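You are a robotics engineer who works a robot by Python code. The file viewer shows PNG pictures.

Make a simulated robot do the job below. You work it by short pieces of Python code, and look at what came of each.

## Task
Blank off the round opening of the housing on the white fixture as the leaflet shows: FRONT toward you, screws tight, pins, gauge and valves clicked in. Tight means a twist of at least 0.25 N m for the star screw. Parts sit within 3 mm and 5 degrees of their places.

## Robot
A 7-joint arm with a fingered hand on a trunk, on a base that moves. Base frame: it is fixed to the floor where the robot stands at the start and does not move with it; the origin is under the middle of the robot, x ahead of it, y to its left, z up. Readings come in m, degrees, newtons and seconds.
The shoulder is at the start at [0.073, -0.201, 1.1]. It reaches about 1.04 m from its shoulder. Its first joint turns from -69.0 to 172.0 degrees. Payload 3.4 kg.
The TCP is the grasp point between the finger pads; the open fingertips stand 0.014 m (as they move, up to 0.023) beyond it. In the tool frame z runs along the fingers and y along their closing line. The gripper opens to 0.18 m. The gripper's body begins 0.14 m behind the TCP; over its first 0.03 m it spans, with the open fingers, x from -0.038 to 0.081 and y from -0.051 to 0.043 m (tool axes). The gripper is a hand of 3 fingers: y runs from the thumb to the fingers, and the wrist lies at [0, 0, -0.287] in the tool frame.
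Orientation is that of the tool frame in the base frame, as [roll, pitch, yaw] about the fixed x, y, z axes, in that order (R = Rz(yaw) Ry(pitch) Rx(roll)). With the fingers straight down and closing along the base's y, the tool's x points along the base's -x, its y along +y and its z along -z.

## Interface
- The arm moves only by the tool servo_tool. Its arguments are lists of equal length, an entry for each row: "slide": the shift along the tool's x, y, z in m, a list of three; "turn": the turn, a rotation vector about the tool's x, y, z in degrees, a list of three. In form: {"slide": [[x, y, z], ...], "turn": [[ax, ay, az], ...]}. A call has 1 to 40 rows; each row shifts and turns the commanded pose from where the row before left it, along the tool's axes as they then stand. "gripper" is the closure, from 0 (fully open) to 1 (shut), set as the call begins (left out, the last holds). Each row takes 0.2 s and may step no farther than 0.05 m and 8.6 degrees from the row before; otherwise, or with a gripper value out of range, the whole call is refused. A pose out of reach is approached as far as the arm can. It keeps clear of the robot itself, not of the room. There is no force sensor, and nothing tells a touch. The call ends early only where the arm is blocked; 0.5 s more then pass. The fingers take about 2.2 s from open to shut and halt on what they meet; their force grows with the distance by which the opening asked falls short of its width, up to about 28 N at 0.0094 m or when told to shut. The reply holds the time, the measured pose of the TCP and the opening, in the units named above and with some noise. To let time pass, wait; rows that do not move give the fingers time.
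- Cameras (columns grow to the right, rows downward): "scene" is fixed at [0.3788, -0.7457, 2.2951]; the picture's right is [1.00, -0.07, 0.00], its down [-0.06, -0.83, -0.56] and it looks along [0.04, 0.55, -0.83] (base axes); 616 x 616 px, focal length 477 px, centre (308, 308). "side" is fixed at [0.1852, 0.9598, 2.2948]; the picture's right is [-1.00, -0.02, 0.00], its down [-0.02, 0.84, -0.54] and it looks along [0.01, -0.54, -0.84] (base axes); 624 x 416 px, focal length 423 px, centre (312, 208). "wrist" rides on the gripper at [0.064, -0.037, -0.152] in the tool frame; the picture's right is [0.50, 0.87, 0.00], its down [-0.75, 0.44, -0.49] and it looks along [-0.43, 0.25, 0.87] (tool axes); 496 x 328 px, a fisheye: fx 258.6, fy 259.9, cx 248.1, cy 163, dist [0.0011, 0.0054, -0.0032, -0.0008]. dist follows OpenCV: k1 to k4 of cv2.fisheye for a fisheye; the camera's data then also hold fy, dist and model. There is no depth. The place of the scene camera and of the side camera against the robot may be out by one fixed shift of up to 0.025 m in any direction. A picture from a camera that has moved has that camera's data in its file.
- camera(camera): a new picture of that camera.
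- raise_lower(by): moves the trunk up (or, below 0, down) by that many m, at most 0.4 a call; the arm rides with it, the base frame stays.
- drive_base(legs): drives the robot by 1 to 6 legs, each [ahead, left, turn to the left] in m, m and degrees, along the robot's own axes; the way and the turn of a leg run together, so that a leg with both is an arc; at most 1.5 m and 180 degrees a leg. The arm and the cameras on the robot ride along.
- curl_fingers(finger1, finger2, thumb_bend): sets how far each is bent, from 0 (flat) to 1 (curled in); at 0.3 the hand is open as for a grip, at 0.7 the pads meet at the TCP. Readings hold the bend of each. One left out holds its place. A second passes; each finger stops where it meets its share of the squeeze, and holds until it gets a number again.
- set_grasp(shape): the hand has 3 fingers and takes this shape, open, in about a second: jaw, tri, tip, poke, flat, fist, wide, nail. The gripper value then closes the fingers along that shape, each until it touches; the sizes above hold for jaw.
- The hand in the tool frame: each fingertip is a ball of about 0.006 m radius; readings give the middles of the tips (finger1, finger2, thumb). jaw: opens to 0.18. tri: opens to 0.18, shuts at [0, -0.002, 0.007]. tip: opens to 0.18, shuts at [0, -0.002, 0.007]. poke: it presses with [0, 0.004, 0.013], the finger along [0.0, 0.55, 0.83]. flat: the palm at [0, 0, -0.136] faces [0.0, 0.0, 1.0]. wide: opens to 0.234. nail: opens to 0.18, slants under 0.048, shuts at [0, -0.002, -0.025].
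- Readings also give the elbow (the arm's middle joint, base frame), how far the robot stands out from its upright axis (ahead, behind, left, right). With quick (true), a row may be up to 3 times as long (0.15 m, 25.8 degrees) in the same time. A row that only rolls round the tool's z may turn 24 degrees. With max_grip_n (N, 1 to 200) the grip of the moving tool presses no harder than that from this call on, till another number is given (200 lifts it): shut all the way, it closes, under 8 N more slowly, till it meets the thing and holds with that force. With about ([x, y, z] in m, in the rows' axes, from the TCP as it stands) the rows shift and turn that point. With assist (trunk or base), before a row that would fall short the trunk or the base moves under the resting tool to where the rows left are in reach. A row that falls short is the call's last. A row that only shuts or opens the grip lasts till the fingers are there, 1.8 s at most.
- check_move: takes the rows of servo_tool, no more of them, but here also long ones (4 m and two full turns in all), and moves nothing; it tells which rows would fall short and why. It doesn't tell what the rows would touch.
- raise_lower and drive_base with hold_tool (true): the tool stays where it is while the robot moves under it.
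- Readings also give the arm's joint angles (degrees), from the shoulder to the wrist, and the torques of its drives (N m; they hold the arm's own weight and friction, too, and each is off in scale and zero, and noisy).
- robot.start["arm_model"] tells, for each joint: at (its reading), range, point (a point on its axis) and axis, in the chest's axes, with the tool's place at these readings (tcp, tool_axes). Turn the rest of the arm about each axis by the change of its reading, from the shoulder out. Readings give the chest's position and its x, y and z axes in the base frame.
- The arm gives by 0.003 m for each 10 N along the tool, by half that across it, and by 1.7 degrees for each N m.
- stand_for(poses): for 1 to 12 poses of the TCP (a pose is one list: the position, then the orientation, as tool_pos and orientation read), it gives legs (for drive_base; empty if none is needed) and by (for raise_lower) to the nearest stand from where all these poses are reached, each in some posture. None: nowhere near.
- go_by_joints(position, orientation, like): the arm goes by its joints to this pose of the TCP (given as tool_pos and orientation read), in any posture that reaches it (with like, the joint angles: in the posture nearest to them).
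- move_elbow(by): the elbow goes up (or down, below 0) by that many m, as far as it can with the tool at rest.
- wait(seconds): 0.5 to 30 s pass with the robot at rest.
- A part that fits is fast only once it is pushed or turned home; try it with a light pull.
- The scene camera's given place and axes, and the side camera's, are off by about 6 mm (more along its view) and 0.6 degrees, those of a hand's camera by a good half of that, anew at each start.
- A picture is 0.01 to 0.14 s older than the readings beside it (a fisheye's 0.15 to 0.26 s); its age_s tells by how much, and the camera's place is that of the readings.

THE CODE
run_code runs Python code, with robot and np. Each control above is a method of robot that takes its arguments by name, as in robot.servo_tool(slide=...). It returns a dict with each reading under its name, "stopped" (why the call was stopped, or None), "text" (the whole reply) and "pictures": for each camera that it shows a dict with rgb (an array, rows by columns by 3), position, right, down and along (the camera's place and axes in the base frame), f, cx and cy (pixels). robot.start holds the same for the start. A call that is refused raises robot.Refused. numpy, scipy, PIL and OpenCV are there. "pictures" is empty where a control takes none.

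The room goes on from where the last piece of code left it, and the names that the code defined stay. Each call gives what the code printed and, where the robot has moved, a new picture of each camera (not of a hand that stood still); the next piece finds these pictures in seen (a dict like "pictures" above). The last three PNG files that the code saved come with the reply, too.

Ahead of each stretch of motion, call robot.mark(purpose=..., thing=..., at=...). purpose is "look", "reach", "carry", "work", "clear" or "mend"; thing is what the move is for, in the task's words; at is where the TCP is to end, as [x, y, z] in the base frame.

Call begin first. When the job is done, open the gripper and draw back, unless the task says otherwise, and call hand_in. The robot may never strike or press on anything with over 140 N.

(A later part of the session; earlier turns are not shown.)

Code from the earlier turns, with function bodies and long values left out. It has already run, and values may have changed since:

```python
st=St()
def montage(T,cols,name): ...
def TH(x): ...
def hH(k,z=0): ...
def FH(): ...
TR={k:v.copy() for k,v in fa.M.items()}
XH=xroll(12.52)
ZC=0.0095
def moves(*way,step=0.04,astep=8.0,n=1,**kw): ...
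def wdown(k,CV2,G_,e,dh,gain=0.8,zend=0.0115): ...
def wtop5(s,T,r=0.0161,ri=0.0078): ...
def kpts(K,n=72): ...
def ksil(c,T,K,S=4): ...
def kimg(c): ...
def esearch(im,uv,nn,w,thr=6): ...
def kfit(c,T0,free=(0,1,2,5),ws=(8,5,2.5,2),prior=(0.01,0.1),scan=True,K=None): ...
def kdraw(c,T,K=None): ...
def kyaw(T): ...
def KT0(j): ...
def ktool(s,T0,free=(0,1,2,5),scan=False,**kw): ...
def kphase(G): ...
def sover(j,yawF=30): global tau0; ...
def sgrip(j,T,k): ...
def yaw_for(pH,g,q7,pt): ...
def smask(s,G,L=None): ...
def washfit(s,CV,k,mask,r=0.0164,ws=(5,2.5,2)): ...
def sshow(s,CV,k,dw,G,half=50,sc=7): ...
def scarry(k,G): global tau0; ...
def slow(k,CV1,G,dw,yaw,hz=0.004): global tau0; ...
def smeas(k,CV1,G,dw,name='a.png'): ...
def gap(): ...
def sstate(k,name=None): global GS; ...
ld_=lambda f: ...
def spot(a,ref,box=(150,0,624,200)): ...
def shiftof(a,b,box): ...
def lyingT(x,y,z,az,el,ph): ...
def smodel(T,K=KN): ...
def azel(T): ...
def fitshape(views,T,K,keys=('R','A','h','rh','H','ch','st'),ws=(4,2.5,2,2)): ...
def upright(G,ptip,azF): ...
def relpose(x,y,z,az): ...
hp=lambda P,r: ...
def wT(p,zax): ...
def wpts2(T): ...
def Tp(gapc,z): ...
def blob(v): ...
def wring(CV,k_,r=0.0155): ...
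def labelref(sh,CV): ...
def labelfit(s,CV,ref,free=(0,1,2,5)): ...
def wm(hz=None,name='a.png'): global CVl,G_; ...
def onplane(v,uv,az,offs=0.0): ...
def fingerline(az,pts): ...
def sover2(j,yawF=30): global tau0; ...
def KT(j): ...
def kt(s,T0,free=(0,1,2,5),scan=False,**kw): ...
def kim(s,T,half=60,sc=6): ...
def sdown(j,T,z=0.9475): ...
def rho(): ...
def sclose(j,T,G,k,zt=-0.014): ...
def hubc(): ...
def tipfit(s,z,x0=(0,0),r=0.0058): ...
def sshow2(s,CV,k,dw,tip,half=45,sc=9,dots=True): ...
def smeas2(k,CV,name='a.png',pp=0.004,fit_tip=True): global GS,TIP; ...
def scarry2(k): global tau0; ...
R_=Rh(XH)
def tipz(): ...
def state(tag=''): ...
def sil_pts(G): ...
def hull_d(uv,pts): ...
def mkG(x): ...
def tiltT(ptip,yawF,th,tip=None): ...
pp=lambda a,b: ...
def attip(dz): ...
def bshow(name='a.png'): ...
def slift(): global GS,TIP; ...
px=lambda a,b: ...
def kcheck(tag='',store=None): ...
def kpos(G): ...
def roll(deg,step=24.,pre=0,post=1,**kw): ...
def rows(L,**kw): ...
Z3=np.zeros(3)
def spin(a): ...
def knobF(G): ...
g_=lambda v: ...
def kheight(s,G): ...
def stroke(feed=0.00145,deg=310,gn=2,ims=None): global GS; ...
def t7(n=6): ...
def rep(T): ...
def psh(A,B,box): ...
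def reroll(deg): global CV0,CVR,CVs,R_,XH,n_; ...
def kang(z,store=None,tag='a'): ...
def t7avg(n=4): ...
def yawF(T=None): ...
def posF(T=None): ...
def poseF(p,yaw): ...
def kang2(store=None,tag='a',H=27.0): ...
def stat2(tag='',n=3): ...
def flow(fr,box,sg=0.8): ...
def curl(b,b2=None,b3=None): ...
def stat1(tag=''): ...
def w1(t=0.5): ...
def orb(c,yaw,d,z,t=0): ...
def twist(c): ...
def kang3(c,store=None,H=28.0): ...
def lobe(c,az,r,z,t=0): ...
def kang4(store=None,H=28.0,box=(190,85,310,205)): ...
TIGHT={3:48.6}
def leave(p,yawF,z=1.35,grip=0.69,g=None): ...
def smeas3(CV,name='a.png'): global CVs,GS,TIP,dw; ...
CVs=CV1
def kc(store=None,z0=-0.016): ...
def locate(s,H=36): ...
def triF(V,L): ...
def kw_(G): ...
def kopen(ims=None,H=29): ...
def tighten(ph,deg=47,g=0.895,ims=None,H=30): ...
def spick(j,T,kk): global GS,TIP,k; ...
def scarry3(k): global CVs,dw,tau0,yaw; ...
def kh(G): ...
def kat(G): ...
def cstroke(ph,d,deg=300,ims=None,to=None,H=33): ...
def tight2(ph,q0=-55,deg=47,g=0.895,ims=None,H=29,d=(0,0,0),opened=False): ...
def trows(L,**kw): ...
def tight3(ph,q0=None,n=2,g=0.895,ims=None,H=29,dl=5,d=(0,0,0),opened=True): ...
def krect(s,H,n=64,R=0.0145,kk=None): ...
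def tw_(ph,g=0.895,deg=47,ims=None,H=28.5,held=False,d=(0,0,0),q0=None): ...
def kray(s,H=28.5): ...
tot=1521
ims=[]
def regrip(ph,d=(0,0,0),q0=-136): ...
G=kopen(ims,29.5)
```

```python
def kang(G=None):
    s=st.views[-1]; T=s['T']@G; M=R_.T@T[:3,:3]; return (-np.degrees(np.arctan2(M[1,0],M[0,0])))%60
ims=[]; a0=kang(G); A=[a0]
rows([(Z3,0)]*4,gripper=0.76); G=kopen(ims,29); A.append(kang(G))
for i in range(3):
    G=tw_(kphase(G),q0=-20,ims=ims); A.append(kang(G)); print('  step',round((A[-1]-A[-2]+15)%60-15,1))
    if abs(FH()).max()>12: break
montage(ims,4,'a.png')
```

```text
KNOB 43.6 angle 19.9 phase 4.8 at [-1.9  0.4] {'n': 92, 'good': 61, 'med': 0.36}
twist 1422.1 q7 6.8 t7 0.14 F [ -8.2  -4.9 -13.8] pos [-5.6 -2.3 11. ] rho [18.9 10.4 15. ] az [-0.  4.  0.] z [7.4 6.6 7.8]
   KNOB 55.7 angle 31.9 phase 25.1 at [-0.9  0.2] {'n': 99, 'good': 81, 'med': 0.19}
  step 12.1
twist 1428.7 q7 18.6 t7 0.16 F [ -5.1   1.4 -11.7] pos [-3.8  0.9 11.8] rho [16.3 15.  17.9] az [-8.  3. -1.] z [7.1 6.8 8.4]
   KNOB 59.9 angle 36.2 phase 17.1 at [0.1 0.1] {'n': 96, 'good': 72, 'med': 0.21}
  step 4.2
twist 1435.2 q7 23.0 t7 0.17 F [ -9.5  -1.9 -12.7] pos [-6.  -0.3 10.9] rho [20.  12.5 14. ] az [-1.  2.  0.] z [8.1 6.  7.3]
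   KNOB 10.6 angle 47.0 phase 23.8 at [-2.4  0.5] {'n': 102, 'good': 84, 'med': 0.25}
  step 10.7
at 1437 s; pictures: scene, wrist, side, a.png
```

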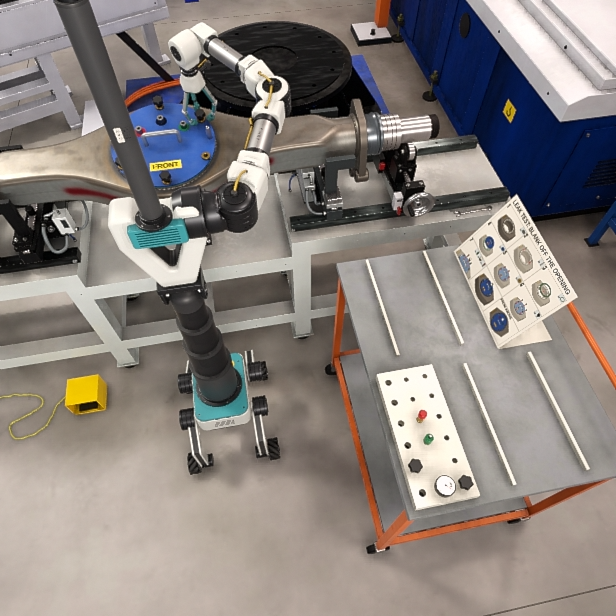

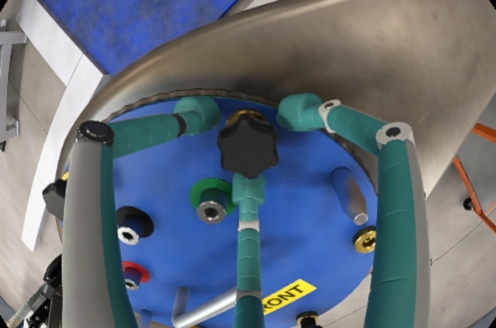

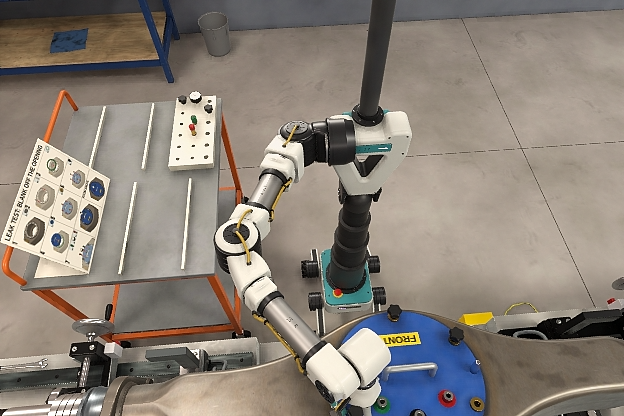

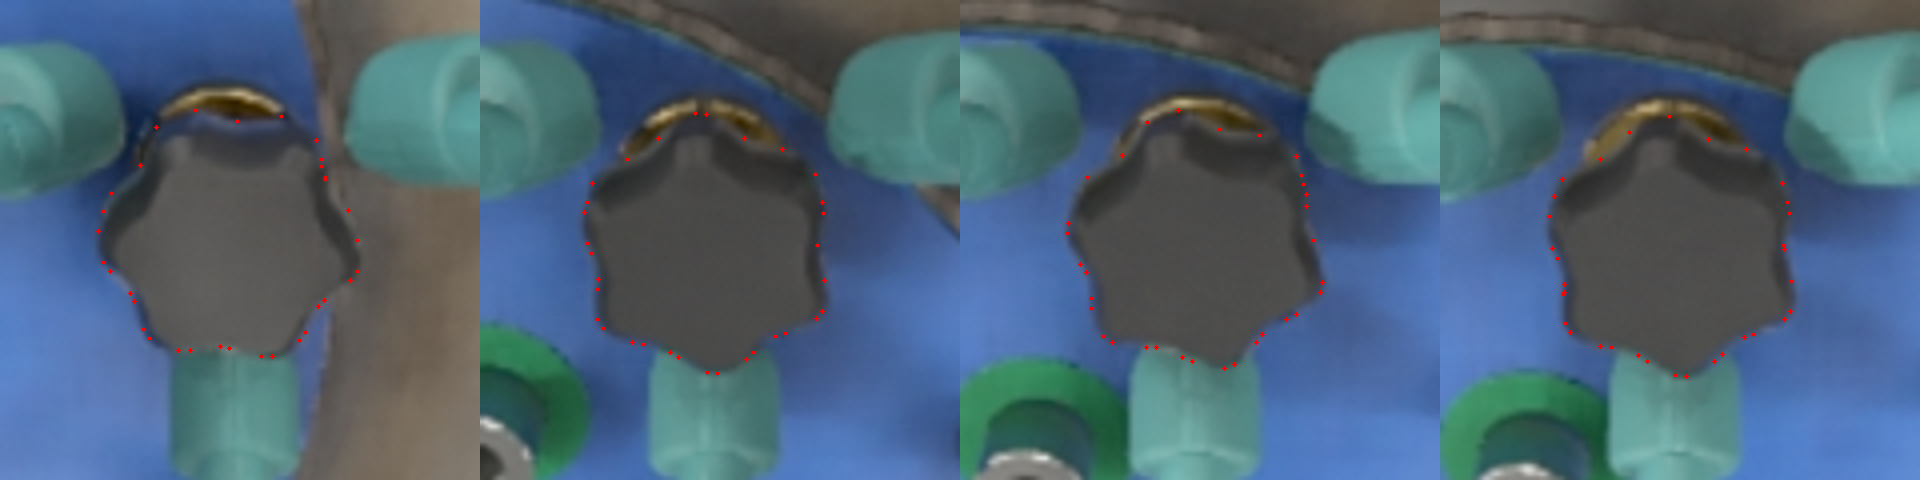

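```python
def logtab(t0,t1,kk):
    P0=(TH(XH)@np.r_[hH(kk,ZC+0.008),1])[:3]
    for r in st.log:
        if t0<=r['time_s']<=t1:
            tp=np.array(r['fingertips']); p=R_.T@(np.array(r['tool_pos'])-P0)*1000
            print(r['time_s'],'q7',r['joint angles'][6],'t7',r['joint torques'][6],'pos',p.round(1),'rho',(np.hypot(tp[:,0],tp[:,1])*1000).round(1))
logtab(1215,1325,7)
```

```text
1217.7 q7 -152.6 t7 0.0 pos [ 0.7  0.1 19.2] rho [29.8 29.3 28.8]
1222.9 q7 167.1 t7 0.06 pos [-1.1  0.8 18.1] rho [18.3 16.8 19.9]
1227.4 q7 -141.5 t7 0.02 pos [-0.6  0.7 19.2] rho [29.  28.4 29.3]
1231.6 q7 166.6 t7 0.19 pos [ 0.1  1.2 19.3] rho [21.2 18.4 19.7]
1236.1 q7 -139.7 t7 -0.02 pos [ 1.3 -0.2 19.9] rho [28.2 29.8 29.1]
1240.6 q7 166.9 t7 0.04 pos [-0.1 -0.3 15.8] rho [20.8 19.1 19.7]
1245.2 q7 -139.2 t7 0.0 pos [ 0.4  1.  16.1] rho [28.9 28.5 28.7]
1249.3 q7 121.1 t7 0.09 pos [-1.7  1.8 13.9] rho [18.1 17.4 18.1]
1251.7 q7 166.4 t7 -0.03 pos [ 0.3  0.9 13.7] rho [17.  18.3 19.1]
1259.1 q7 -60.6 t7 0.04 pos [-1.2  0.2 17. ] rho [27.7 27.2 27.8]
1260.9 q7 -60.5 t7 0.07 pos [-1.5 -0.1 12.9] rho [17.6 16.  17.9]
1262.8 q7 -14.0 t7 0.18 pos [-2.2 -0.  11.1] rho [15.2 15.  17.5]
1265.1 q7 -13.9 t7 0.01 pos [-1.1 -0.4 14.1] rho [27.6 28.4 28.5]
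1266.2 q7 -32.3 t7 0.0 pos [-1.5 -0.3 14. ] rho [27.6 28.4 28.5]
1268.2 q7 -32.2 t7 0.01 pos [-1.1  0.  12. ] rho [16.6 17.4 17.6]
1270.0 q7 14.8 t7 0.28 pos [-4.6  0.7  7.8] rho [15.9  8.5 11.4]
1271.7 q7 14.8 t7 0.0 pos [-0.4  0.1 14. ] rho [27.4 29.1 28.6]
1272.8 q7 -12.4 t7 0.05 pos [-1.1 -0.  13.1] rho [27.4 29.1 28.6]
1274.3 q7 -12.3 t7 0.01 pos [-0.8  0.5 11.1] rho [17.7 16.7 18.7]
1276.0 q7 33.7 t7 0.22 pos [-4.8  2.1  8.5] rho [14.1 10.7 12.9]
1277.7 q7 34.2 t7 0.04 pos [-1.3  1.1 14.7] rho [27.6 27.7 28.2]
1278.7 q7 11.6 t7 0.03 pos [-0.4 -0.3 14.6] rho [27.6 27.7 28.2]
1280.6 q7 11.8 t7 0.02 pos [-0.8  1.2 11.1] rho [18.2 18.1 18.6]
1282.2 q7 58.0 t7 0.17 pos [-8.4  1.7 12.7] rho [21.9 13.1 16.4]
1283.9 q7 58.4 t7 0.01 pos [-2.2  0.4 14.9] rho [27.6 27.7 28. ]
1285.2 q7 24.2 t7 0.02 pos [-2.   0.1 14.1] rho [27.6 27.7 28. ]
1286.8 q7 24.3 t7 0.04 pos [-1.7  0.2 11.4] rho [17.1 15.3 16.2]
1288.4 q7 70.9 t7 -0.1 pos [ 2.7 -1.8 10.9] rho [14.1 17.4 14.8]
1289.6 q7 71.1 t7 -0.03 pos [-2.4 -0.4 13.5] rho [29.  28.6 28.6]
1290.6 q7 49.3 t7 -0.05 pos [-0.9  0.7 14.2] rho [27.9 27.4 27.8]
1292.1 q7 49.4 t7 0.06 pos [-1.5  0.5 12.6] rho [17.8 18.1 18.4]
1293.7 q7 97.0 t7 0.07 pos [ 3.5 -4.4  9.2] rho [ 7.5 16.1 12.2]
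1294.9 q7 96.4 t7 -0.05 pos [-2.6  0.6 14.9] rho [29.4 30.1 27.9]
1297.2 q7 -58.1 t7 -0.04 pos [-0.1 -0.2 16.7] rho [28.4 27.9 27.9]
1299.8 q7 -12.8 t7 0.03 pos [-1.   1.8 12.4] rho [17.9 18.3 18.1]
1304.6 q7 0.2 t7 0.11 pos [-1.4  1.9 12.9] rho [17.9 19.7 17.6]
1306.2 q7 47.0 t7 0.1 pos [-8.5  0.1 14.8] rho [23.  12.1 16.1]
1308.0 q7 47.2 t7 -0.05 pos [-2.3  0.9 16. ] rho [28.2 28.3 28.3]
1309.8 q7 -49.7 t7 -0.01 pos [-0.4  0.3 15.1] rho [28.2 28.3 28.3]
1311.3 q7 -49.5 t7 0.08 pos [-0.1  1.6 12.1] rho [16.1 17.8 17.9]
1312.9 q7 -2.5 t7 0.26 pos [-5.1 -0.2 10.5] rho [16.8 10.8 12.8]
1314.6 q7 -2.4 t7 -0.02 pos [-1.2  0.9 16.6] rho [28.  28.4 27.4]
1315.8 q7 -31.0 t7 0.0 pos [-0.8  1.2 16.7] rho [28.  28.4 27.4]
1318.0 q7 -30.5 t7 0.08 pos [-1.3  1.2 12.1] rho [16.4 16.8 17.9]
1319.8 q7 16.7 t7 0.01 pos [ 0.5  1.9 12.2] rho [14.4 15.8 14.5]
1321.5 q7 16.3 t7 0.02 pos [-2.1 -0.  15.4] rho [28.3 28.5 27.9]
at 1437 s; pictures: none, as the robot has not moved
```

```python
ims=[]
for i in range(3):
    G=tw_(kphase(G),q0=-20,ims=ims,d=(0.3,0.3,-0.5) if i==0 else (0,0,0)); A.append(kang(G)); print('  step',round((A[-1]-A[-2]+15)%60-15,1))
    if abs(FH()).max()>12: break
montage(ims,4,'a.png')
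```

```text
twist 1441.8 q7 33.3 t7 0.28 F [-11.1   2.9 -15.7] pos [-4.9  2.4  9.2] rho [17.5 10.5 15.4] az [-15.  -6.   0.] z [6.2 5.4 6.7]
   KNOB 18.1 angle 54.3 phase 20.3 at [-0.7 -0.3] {'n': 96, 'good': 82, 'med': 0.21}
  step 7.6
twist 1448.2 q7 41.0 t7 0.19 F [-10.6   2.8 -12.8] pos [-6.6 -0.2 11.3] rho [18.4 12.  16.2] az [ 1. -2. -1.] z [7.2 5.7 7.5]
   KNOB 25.3 angle 1.8 phase 20.4 at [-1.4  0.5] {'n': 96, 'good': 79, 'med': 0.21}
  step 7.2
twist 1454.8 q7 48.4 t7 0.49 F [ -7.1   2.4 -17. ] pos [-1.9  1.1  8.3] rho [13.2 11.7 13.5] az [-11. -21.   0.] z [5.6 5.7 5.1]
   KNOB 44.8 angle 21.3 phase -27.9 at [-2.1 -0.1] {'n': 108, 'good': 95, 'med': 0.18}
  step 19.4
at 1457 s; pictures: scene, wrist, side, a.png
```

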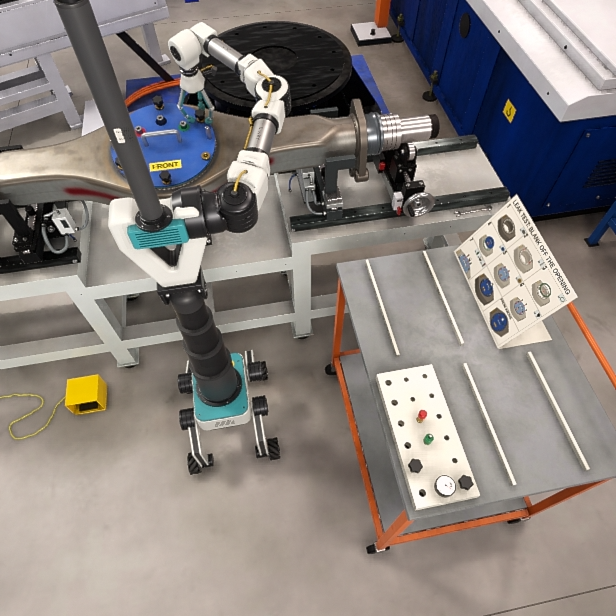

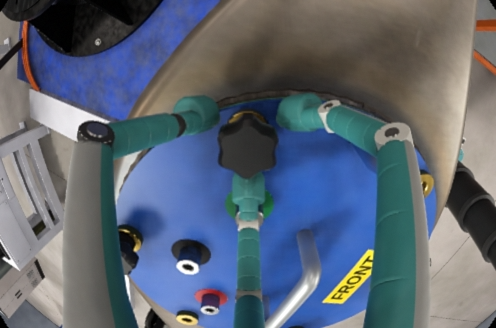

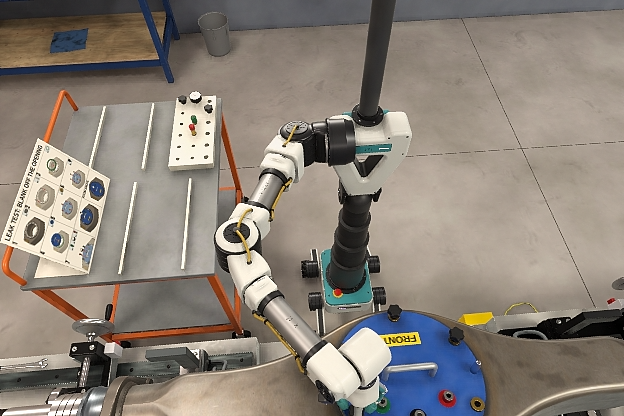

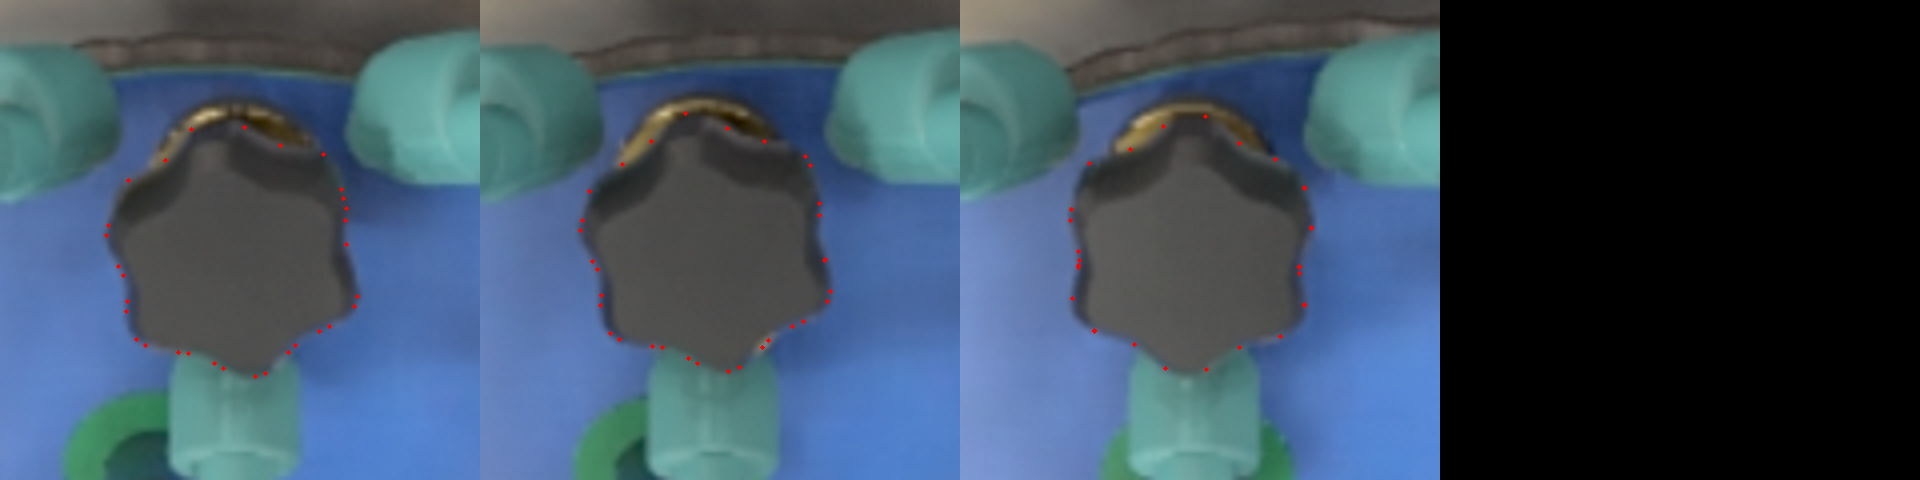

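```python
ims=[]
for i in range(3):
    G=tw_(kphase(G),q0=-20,ims=ims); A.append(kang(G)); print('  step',round((A[-1]-A[-2]+15)%60-15,1))
    if abs(FH()).max()>12: break
montage(ims,4,'a.png')
```

```text
twist 1461.6 q7 7.6 t7 0.29 F [ -9.4  -7.3 -10.6] pos [-8.6 -3.9 13.4] rho [22.4 13.8 16.3] az [-3. -3.  0.] z [9.4 5.9 8.2]
   KNOB 44.8 angle 21.1 phase 13.1 at [-0.9  1.3] {'n': 93, 'good': 55, 'med': 0.35}
  step 0.0
twist 1467.9 q7 7.3 t7 0.2 F [ -9.7  -5.5 -15.7] pos [-8.1 -2.3 10.2] rho [18.3 10.8 14.2] az [-5. -3.  1.] z [7.2 5.9 7.5]
   KNOB 44.8 angle 20.9 phase 13.2 at [-1.2  0.4] {'n': 96, 'good': 72, 'med': 0.24}
  step -0.0
twist 1474.4 q7 7.9 t7 0.31 F [-11.   -9.  -13.4] pos [-10.8  -5.1  10.8] rho [19.9  9.1 14. ] az [ 3. -3. -1.] z [8.4 5.9 7.9]
   KNOB 45.4 angle 21.9 phase 13.8 at [-0.3  1.3] {'n': 87, 'good': 65, 'med': 0.29}
  step 0.7
at 1476 s; pictures: scene, wrist, side, a.png
```

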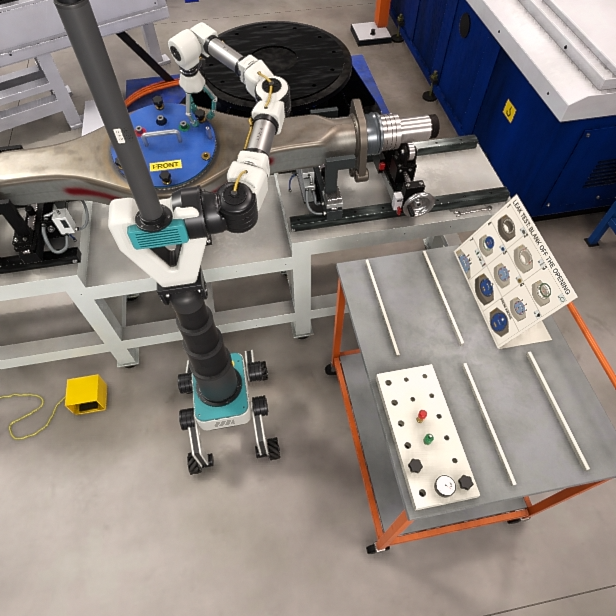

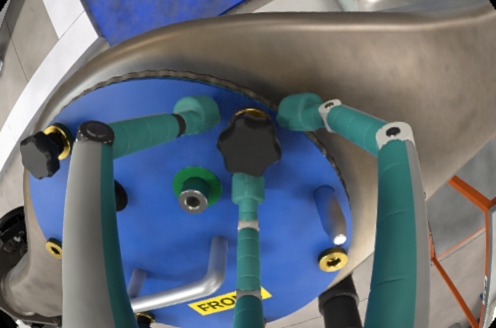

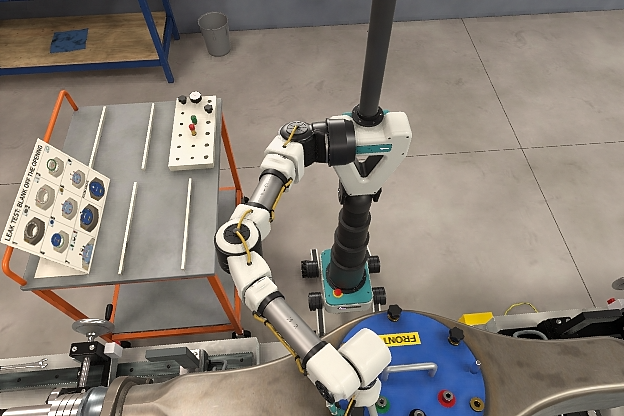

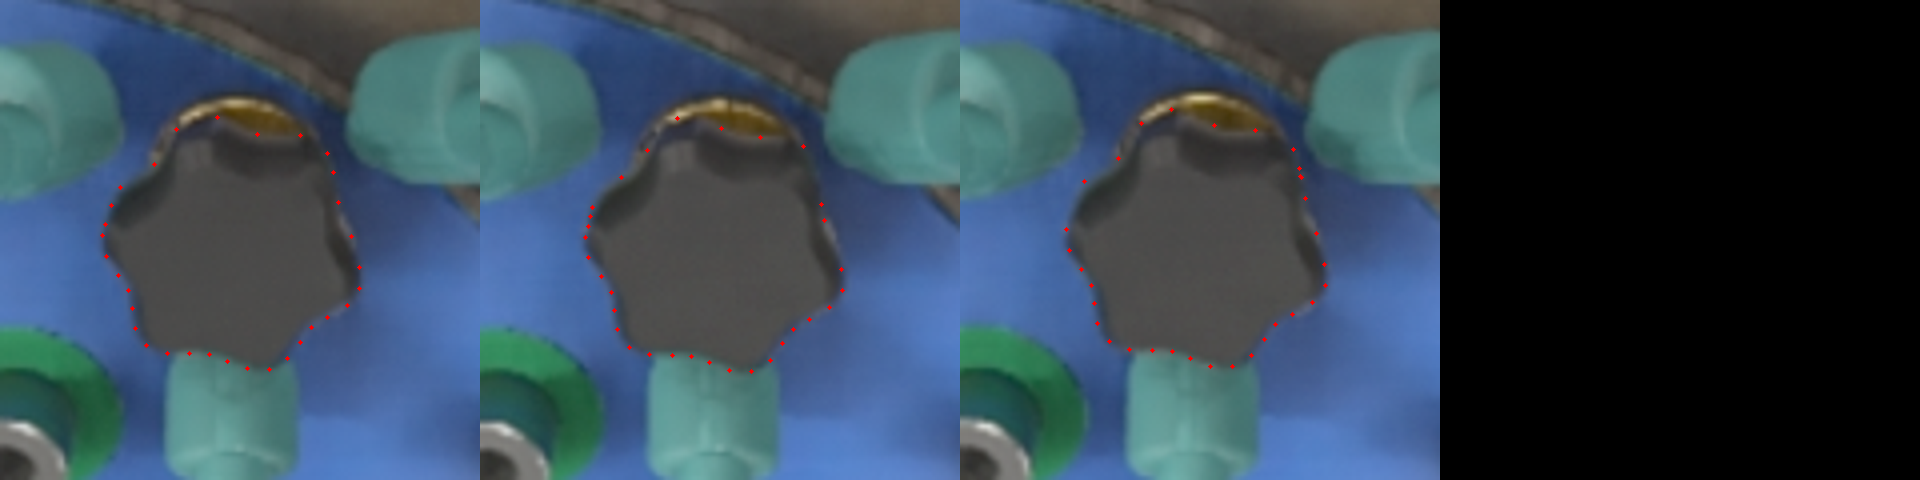

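```python
TIGHT[1]=45.0
ok=leave(TR['s6'],30)
if ok: T,G=sover2(6,30)
```

```text
q7 9.0 -83.0 err 0.0 end [0.178 0.744 1.35 ]
base F [ 0.0765 -1.1959] 8.73 None
knob vs map [ 3.5 -0.7 -0.9] in tool [ 2.   1.9 22.9] phase -0.2 {'n': 131, 'good': 124, 'med': 0.15} [84.3, 38.5, -98.4, 69.9, -90.3, 77.1, -79.4]
at 1487 s; pictures: scene, wrist, side, a.png
```

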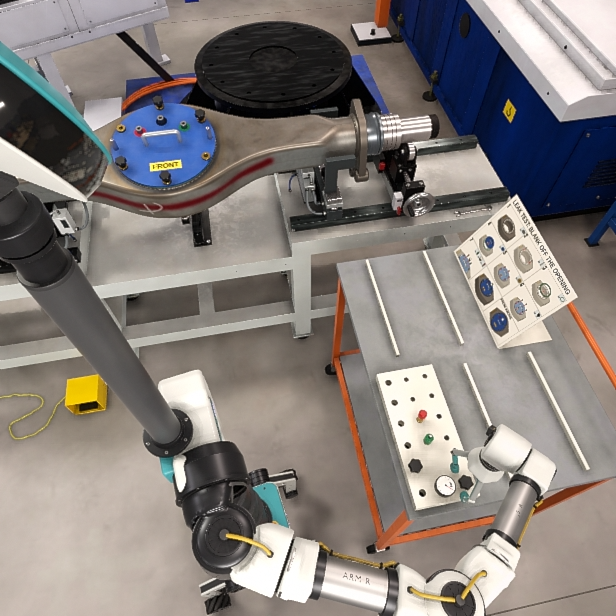

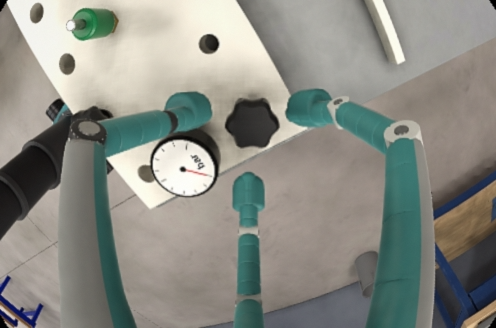

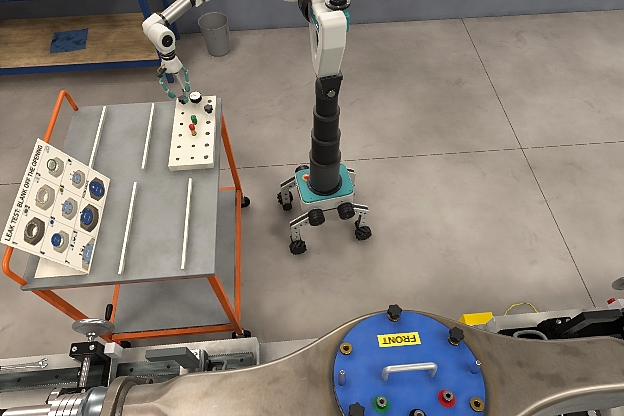

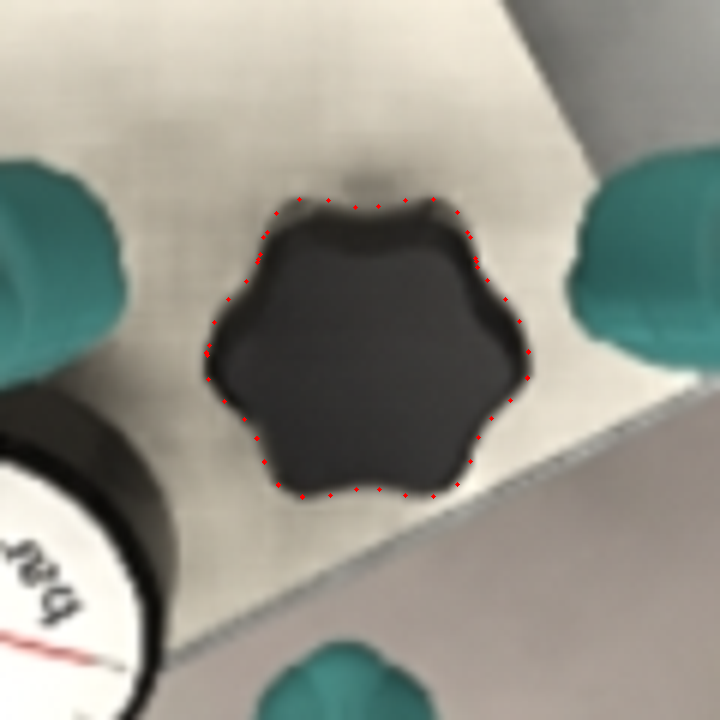

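```python
VG=[st.views[-1]]
ok=spick(6,T,11); print(ok)
VG+=st.views[-2:]
if ok:
    res=scarry3(11)
    if res is not None: e,eK=res
```

```text
at: in tool [ -1.4  -0.3 -15.5] -0.5 {'n': 101, 'good': 83, 'med': 0.17} [-0.7  0.1  1.5]
[17.6 18.9 17.5] [-0.4 -0.2  0.6] 0.0267
lifted 0.0257 [17.6 18.4 17. ] [-0.4  0.3 -3.1]
knob [ -1.1   1.9 -17.5] 0.8 {'n': 77, 'good': 59, 'med': 0.15} tip [-1.1  3.1 37.5] 8.3 hub [-0.5  0.6]
[ -1.2   2.  -17.3] {'n': 76, 'good': 59, 'med': 0.16}
[-1.2     3.1    37.7251] 8.3
True
yaw 199.0
[17.1 17.4 17. ] [108.8, 32.1, -90.5, 70.0, -86.7, 94.5, -159.3]
base F [ 0.0191 -0.7954] 92.53 None
[102.8, 35.1, -92.0, 72.4, -90.0, 88.3, -159.4]
  cover [ 0.  -0.6 -0.8] turn 0.1 n [62] med 0.06
  knob [ -0.8   1.6 -18.1] 0.1 {'n': 77, 'good': 68, 'med': 0.13} tip [-0.9  2.4 36.9] 7.3 rho [17.4 18.5 17. ] | washer [-1.8 -1.4  0. ] {'n': 35, 'r': 16.42, 'med': 0.09} | tip off [ 0.9  0.7 25.6] knob off [ 1.4 -0.3 80.6]
at 1500 s; pictures: scene, wrist, side, a.png
```

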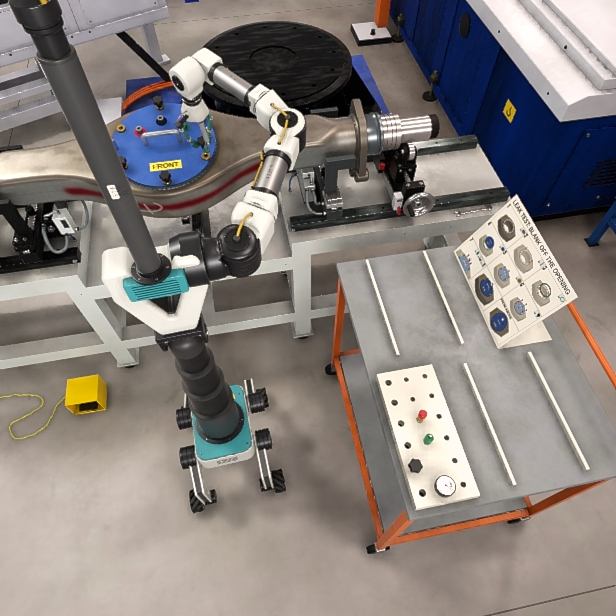

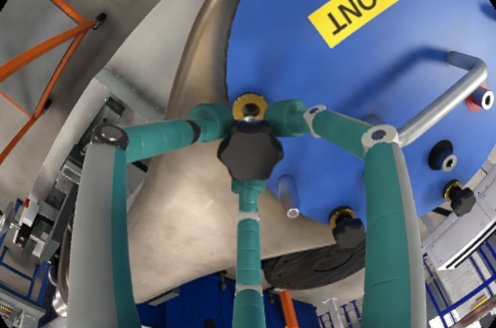

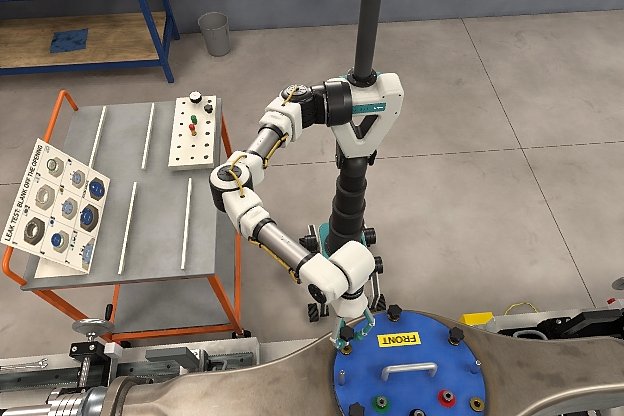

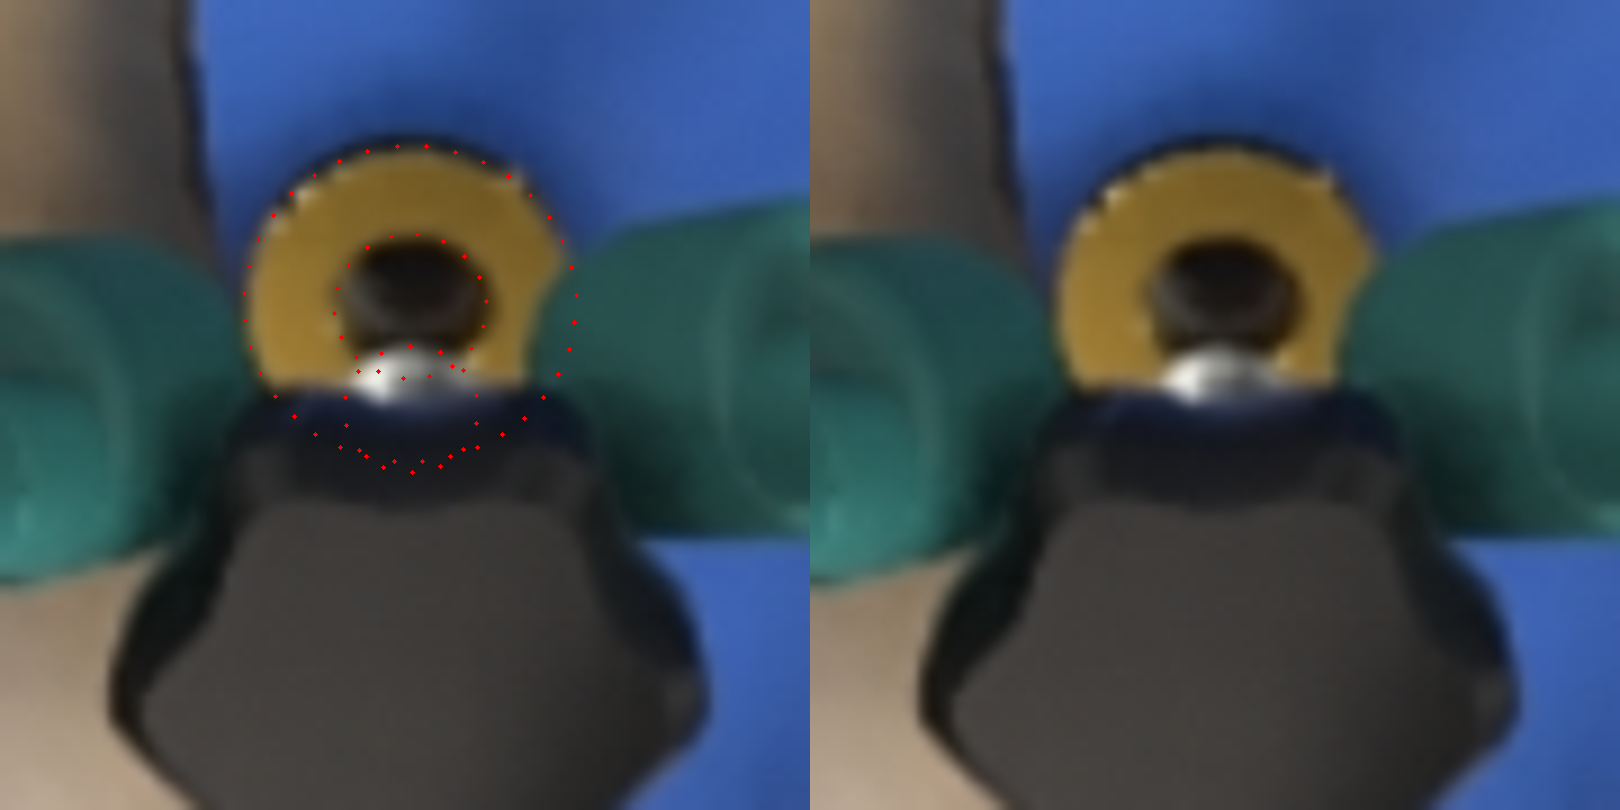

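```python
T1=st.T.copy(); T1[:3,3]+=R_@np.array([-0.0007,-0.0005,0.0045-e[2]]); moves(T1,step=0.011,n=3); e,eK=smeas3(CVs); stat1()
```

```text
cover [ 0.6 -1.4 -1.2] turn 0.1 n [58] med 0.05
  knob [ -1.    1.7 -17.8] 0.1 {'n': 78, 'good': 71, 'med': 0.13} tip [-0.7  2.8 37.2] 8.0 rho [17.4 18.5 17. ] | washer [-2.9 -2.5  0. ] {'n': 26, 'r': 15.79, 'med': 0.1} | tip off [0.4 0.9 4.7] knob off [ 1.1 -0.  59.7]
 1501.5 q7 -158.9 t7 0.11 F [ 0.3 -0.2  0.2] pos [-1.9 -4.  42.6] rho [17.4 18.5 17. ] az [-3.  0. -3.] z [6.7 6.3 7.2]
at 1502 s; pictures: scene, wrist, side, a.png
```

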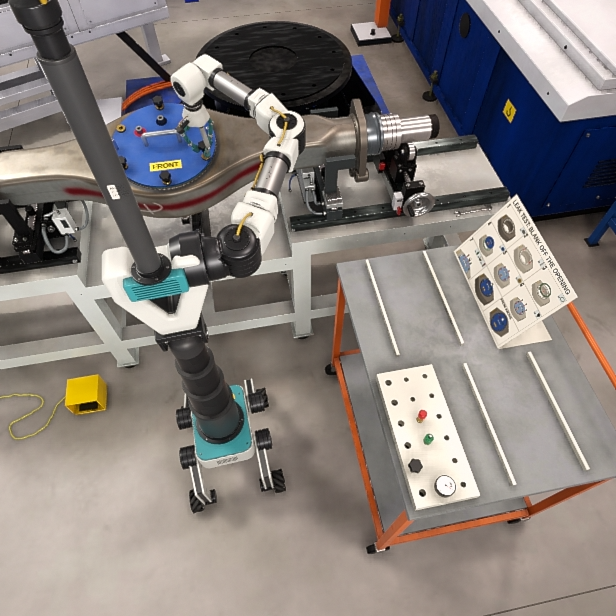

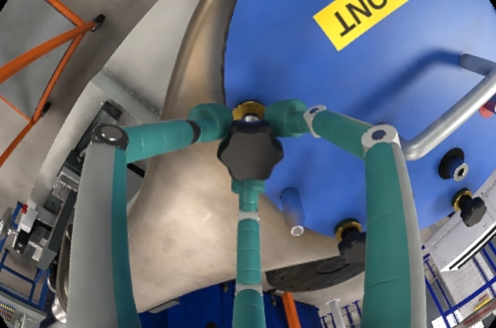

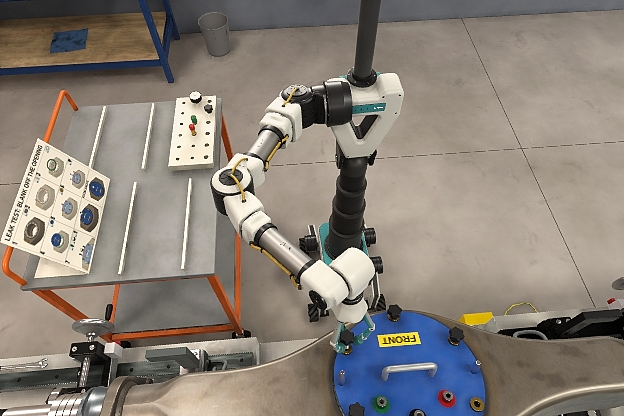

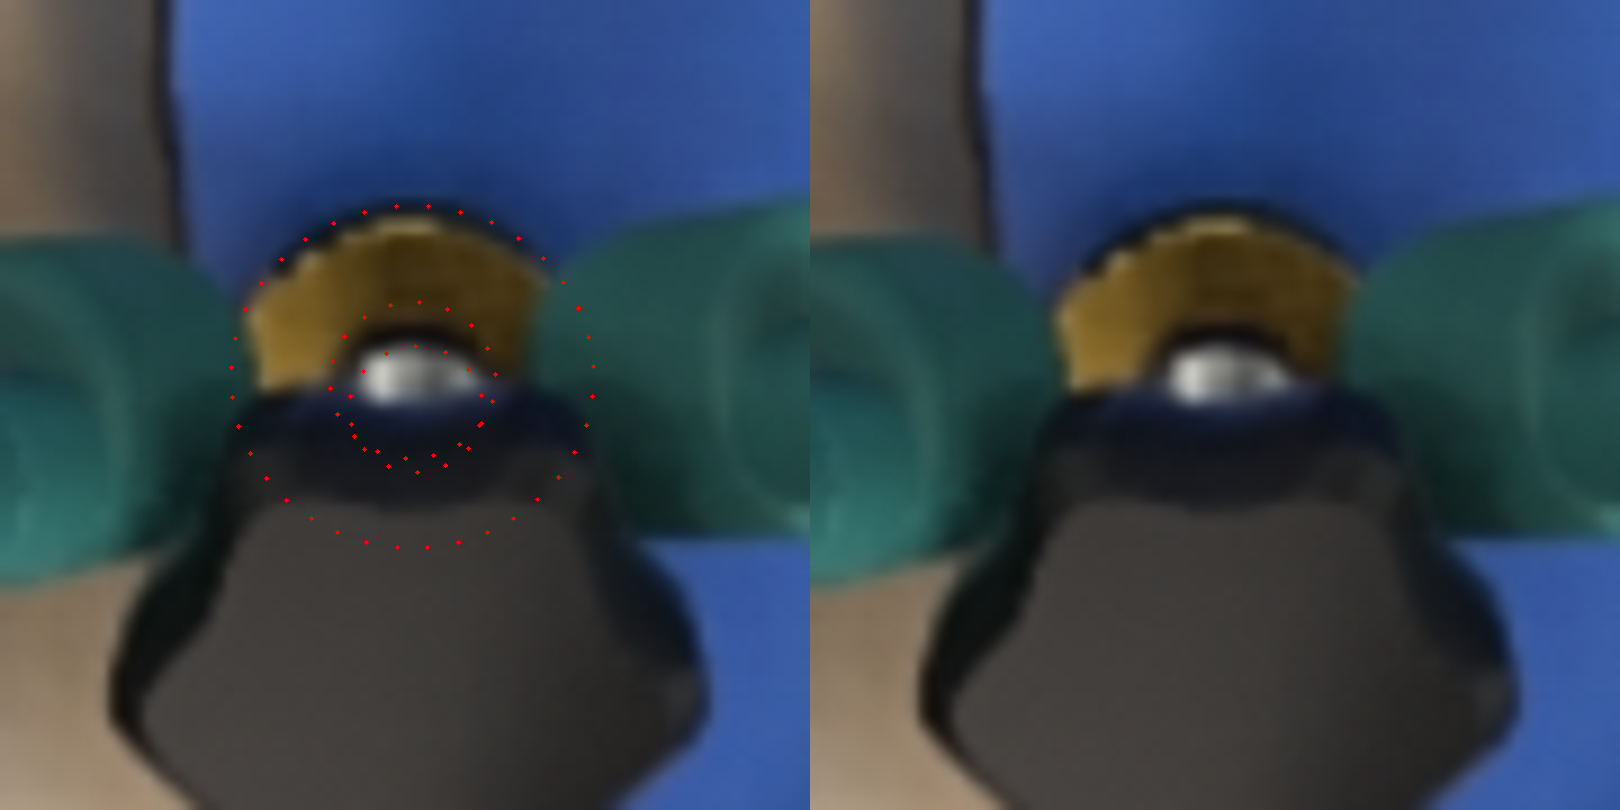

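```python
dw=np.array([-0.0023,-0.0019,0]); ims=[]
rows([((0,0,-0.003),0),((0,0,-0.003),0),((0,0,-0.003),0),(Z3,0),(Z3,0),(Z3,0)]); stat1(); G=kc(ims)
if G[2,3]>-0.0195 and kc.e[2]<0.052:
    dx=np.array([0.0003,0.002])-kc.e[:2]; dx=np.clip(dx,-0.0028,0.0028); dz=0.0375-kc.e[2]
    rows([((dx[0]/2,dx[1]/2,dz*0.24),0)]*2+[((0,0,dz*0.24),0),((0,0,dz*0.16),0),((0,0,dz*0.12),0)]+[(Z3,0)]*3); stat1(); G=kc(ims)
montage(ims,2,'a.png')
```

```text
1502.8 q7 -159.0 t7 0.07 F [ 0.1 -0.1 -0.8] pos [-2.3 -3.6 32.1] rho [17.7 16.9 17. ] az [ 3.  3. -3.] z [7.3 6.8 7.2]
   knob [ -1.1   1.7 -17.7] 0.0 {'n': 78, 'good': 68, 'med': 0.16} off [ 0.5 -0.6 50.5] rho [17.7 16.9 17. ]
 1504.9 q7 -159.5 t7 0.05 F [-0.2  0.2 -0.1] pos [ 0.7 -1.7 19. ] rho [16.1 16.2 16.6] az [-2. -1. -1.] z [7.  6.8 7. ]
   knob [ -0.8   2.  -17.5] 0.3 {'n': 66, 'good': 61, 'med': 0.12} off [-0.   2.2 37.3] rho [16.1 16.2 16.6]
at 1505 s; pictures: scene, wrist, side, a.png
```

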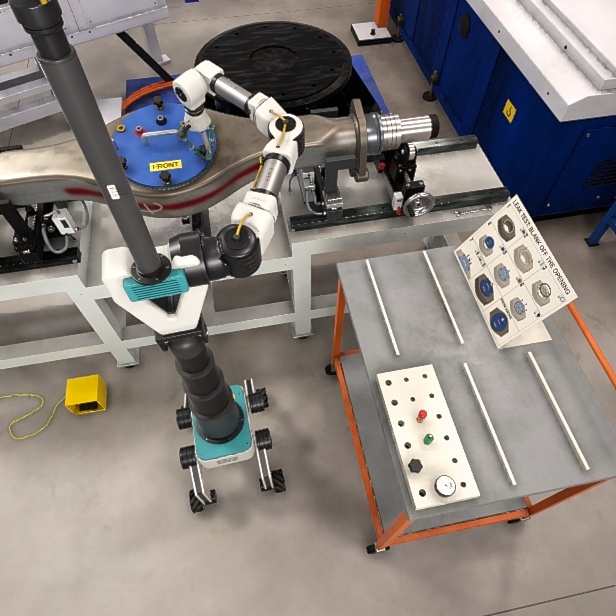

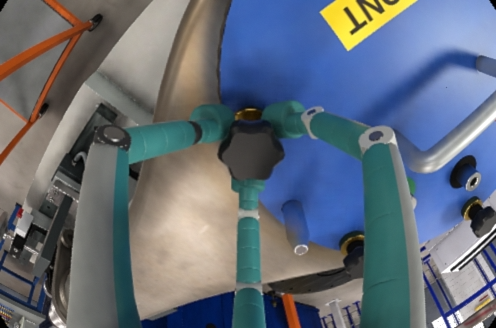

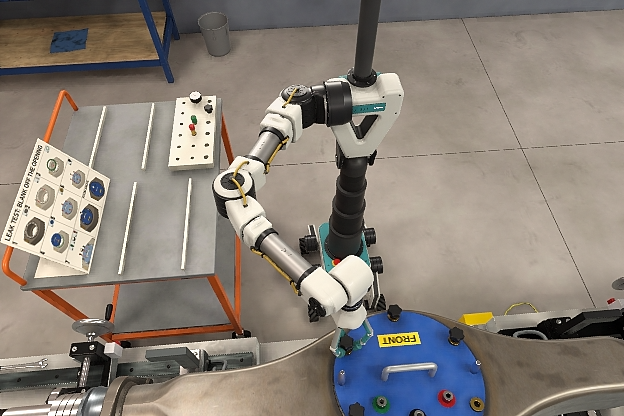

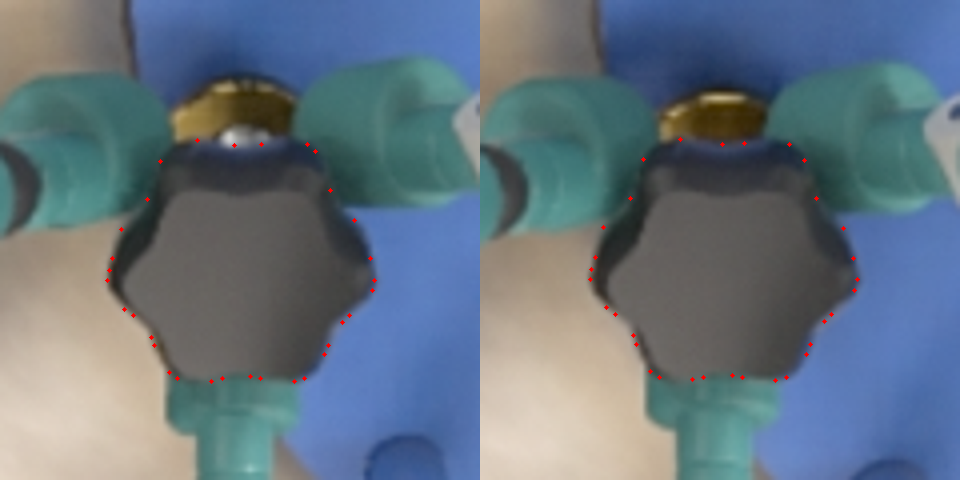

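```python
robot.mark(purpose='work',thing='star screw',at=[round(float(x),3) for x in st.T[:3,3]]); print(posF())
rows([((0,0.0006,-0.0005),4)]+spin(92)+[(Z3,0)]); stat1(); G=kc(ims); G2=kopen(ims,H=36); montage(ims[-2:],2,'a.png')
```

```text
[-0.9179 -0.9852 18.6179]
 1506.7 q7 -63.8 t7 0.15 F [-1.8 -0.  -2.5] pos [ 0.1 -0.9 19.6] rho [17.4 16.6 17.8] az [-2.  1.  0.] z [8.2 6.3 8.6]
   knob [  0.4   0.6 -17.9] -17.3 {'n': 64, 'good': 55, 'med': 0.17} off [ 0.3  1.1 37.2] rho [17.4 16.6 17.8]
   KNOB 0.1 angle 39.3 phase -16.9 at [ 1.2 -1.2] {'n': 66, 'good': 51, 'med': 0.32}
at 1507 s; pictures: scene, wrist, side, a.png
```

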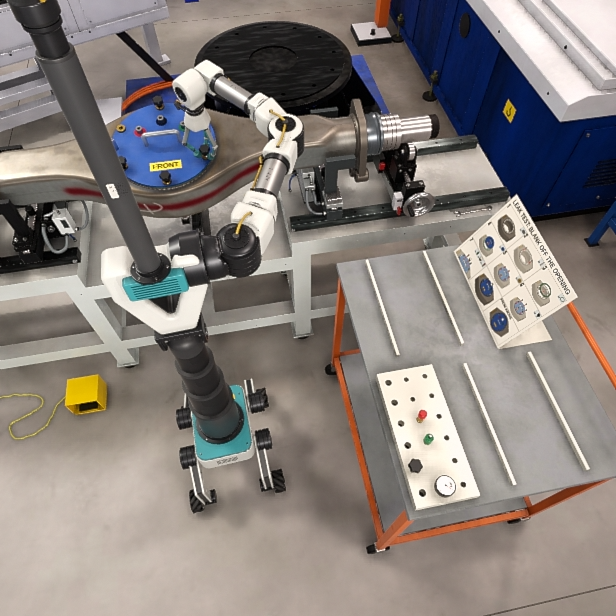

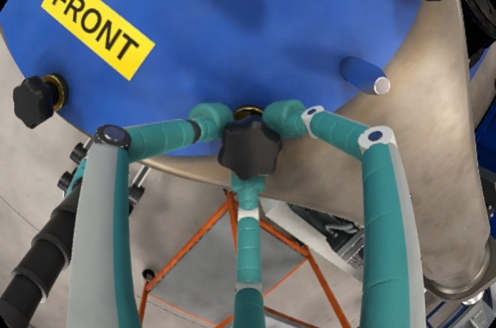

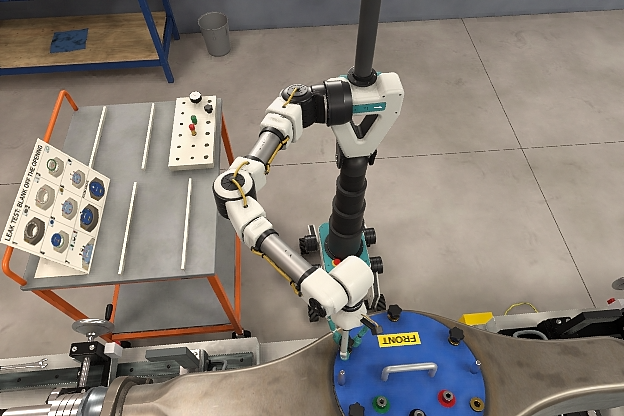

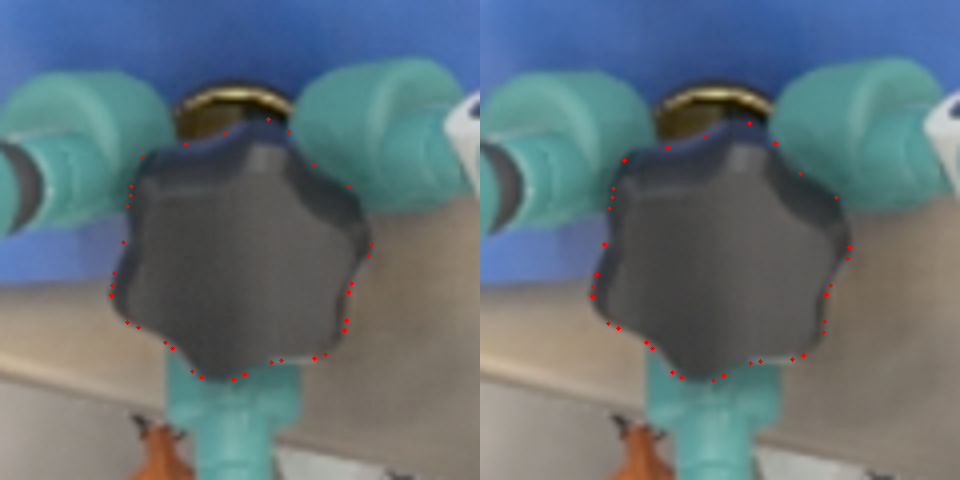

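```python
ims=[]
rows([((0.0003,-0.0003,0),8)]+spin(221)+[(Z3,0)]); stat1(); G=kopen(ims,H=35)
if -26<kphase(G)<3 and abs(FH()).max()<14:
  for dz,Hs in [((0,0,0),33.5),((0,0,-1.5),32),((0,0,-1.5),30.5)]:
    p0=kphase(G); G=cstroke(p0,dz,to=167,H=Hs,ims=ims); print(posF().round(1))
    if abs(FH()).max()>14 or not -26<kphase(G)<3: break
montage(ims,4,'a.png')
```

```text
1509.6 q7 165.1 t7 0.1 F [ 0.1  1.  -1.9] pos [ 0.6 -1.  17.6] rho [15.5 18.3 17.8] az [-2.  1.  0.] z [7.  6.9 8.6]
   KNOB 47.3 angle 26.5 phase -18.6 at [0.3 1.1] {'n': 73, 'good': 65, 'med': 0.15}
stroke 320 1519.0 q7 166.7 t7 -0.01 F [-0.2  1.3 -5.1] pos [ 0.2  0.4 17.5] rho [18.6 18.4 21. ] az [-1.  1.  0.] z [7.1 6.5 7.3]
   KNOB 53.4 angle 32.5 phase -14.2 at [-0.   1.5] {'n': 77, 'good': 67, 'med': 0.15}
[-0.6 -0.7 18.1]
stroke 314 1528.2 q7 167.2 t7 0.08 F [ 1.   0.1 -2.6] pos [ 1.3 -0.9 15.9] rho [19.3 18.9 17.7] az [-3.  1. -1.] z [7.2 7.6 7.4]
   KNOB 58.0 angle 36.9 phase -10.3 at [0.5 0.5] {'n': 81, 'good': 70, 'med': 0.12}
[-0.6 -0.7 16.6]
stroke 310 1537.4 q7 167.2 t7 -0.02 F [-0.7  2.2 -3.7] pos [-0.5 -0.4 13.6] rho [17.8 17.3 17.6] az [ 0. -1. -2.] z [7.5 7.6 7.1]
   KNOB 2.4 angle 41.5 phase -5.7 at [-0.9  0.8] {'n': 59, 'good': 53, 'med': 0.12}
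[-0.6 -0.7 15.1]
at 1537 s; pictures: scene, wrist, side, a.png
```

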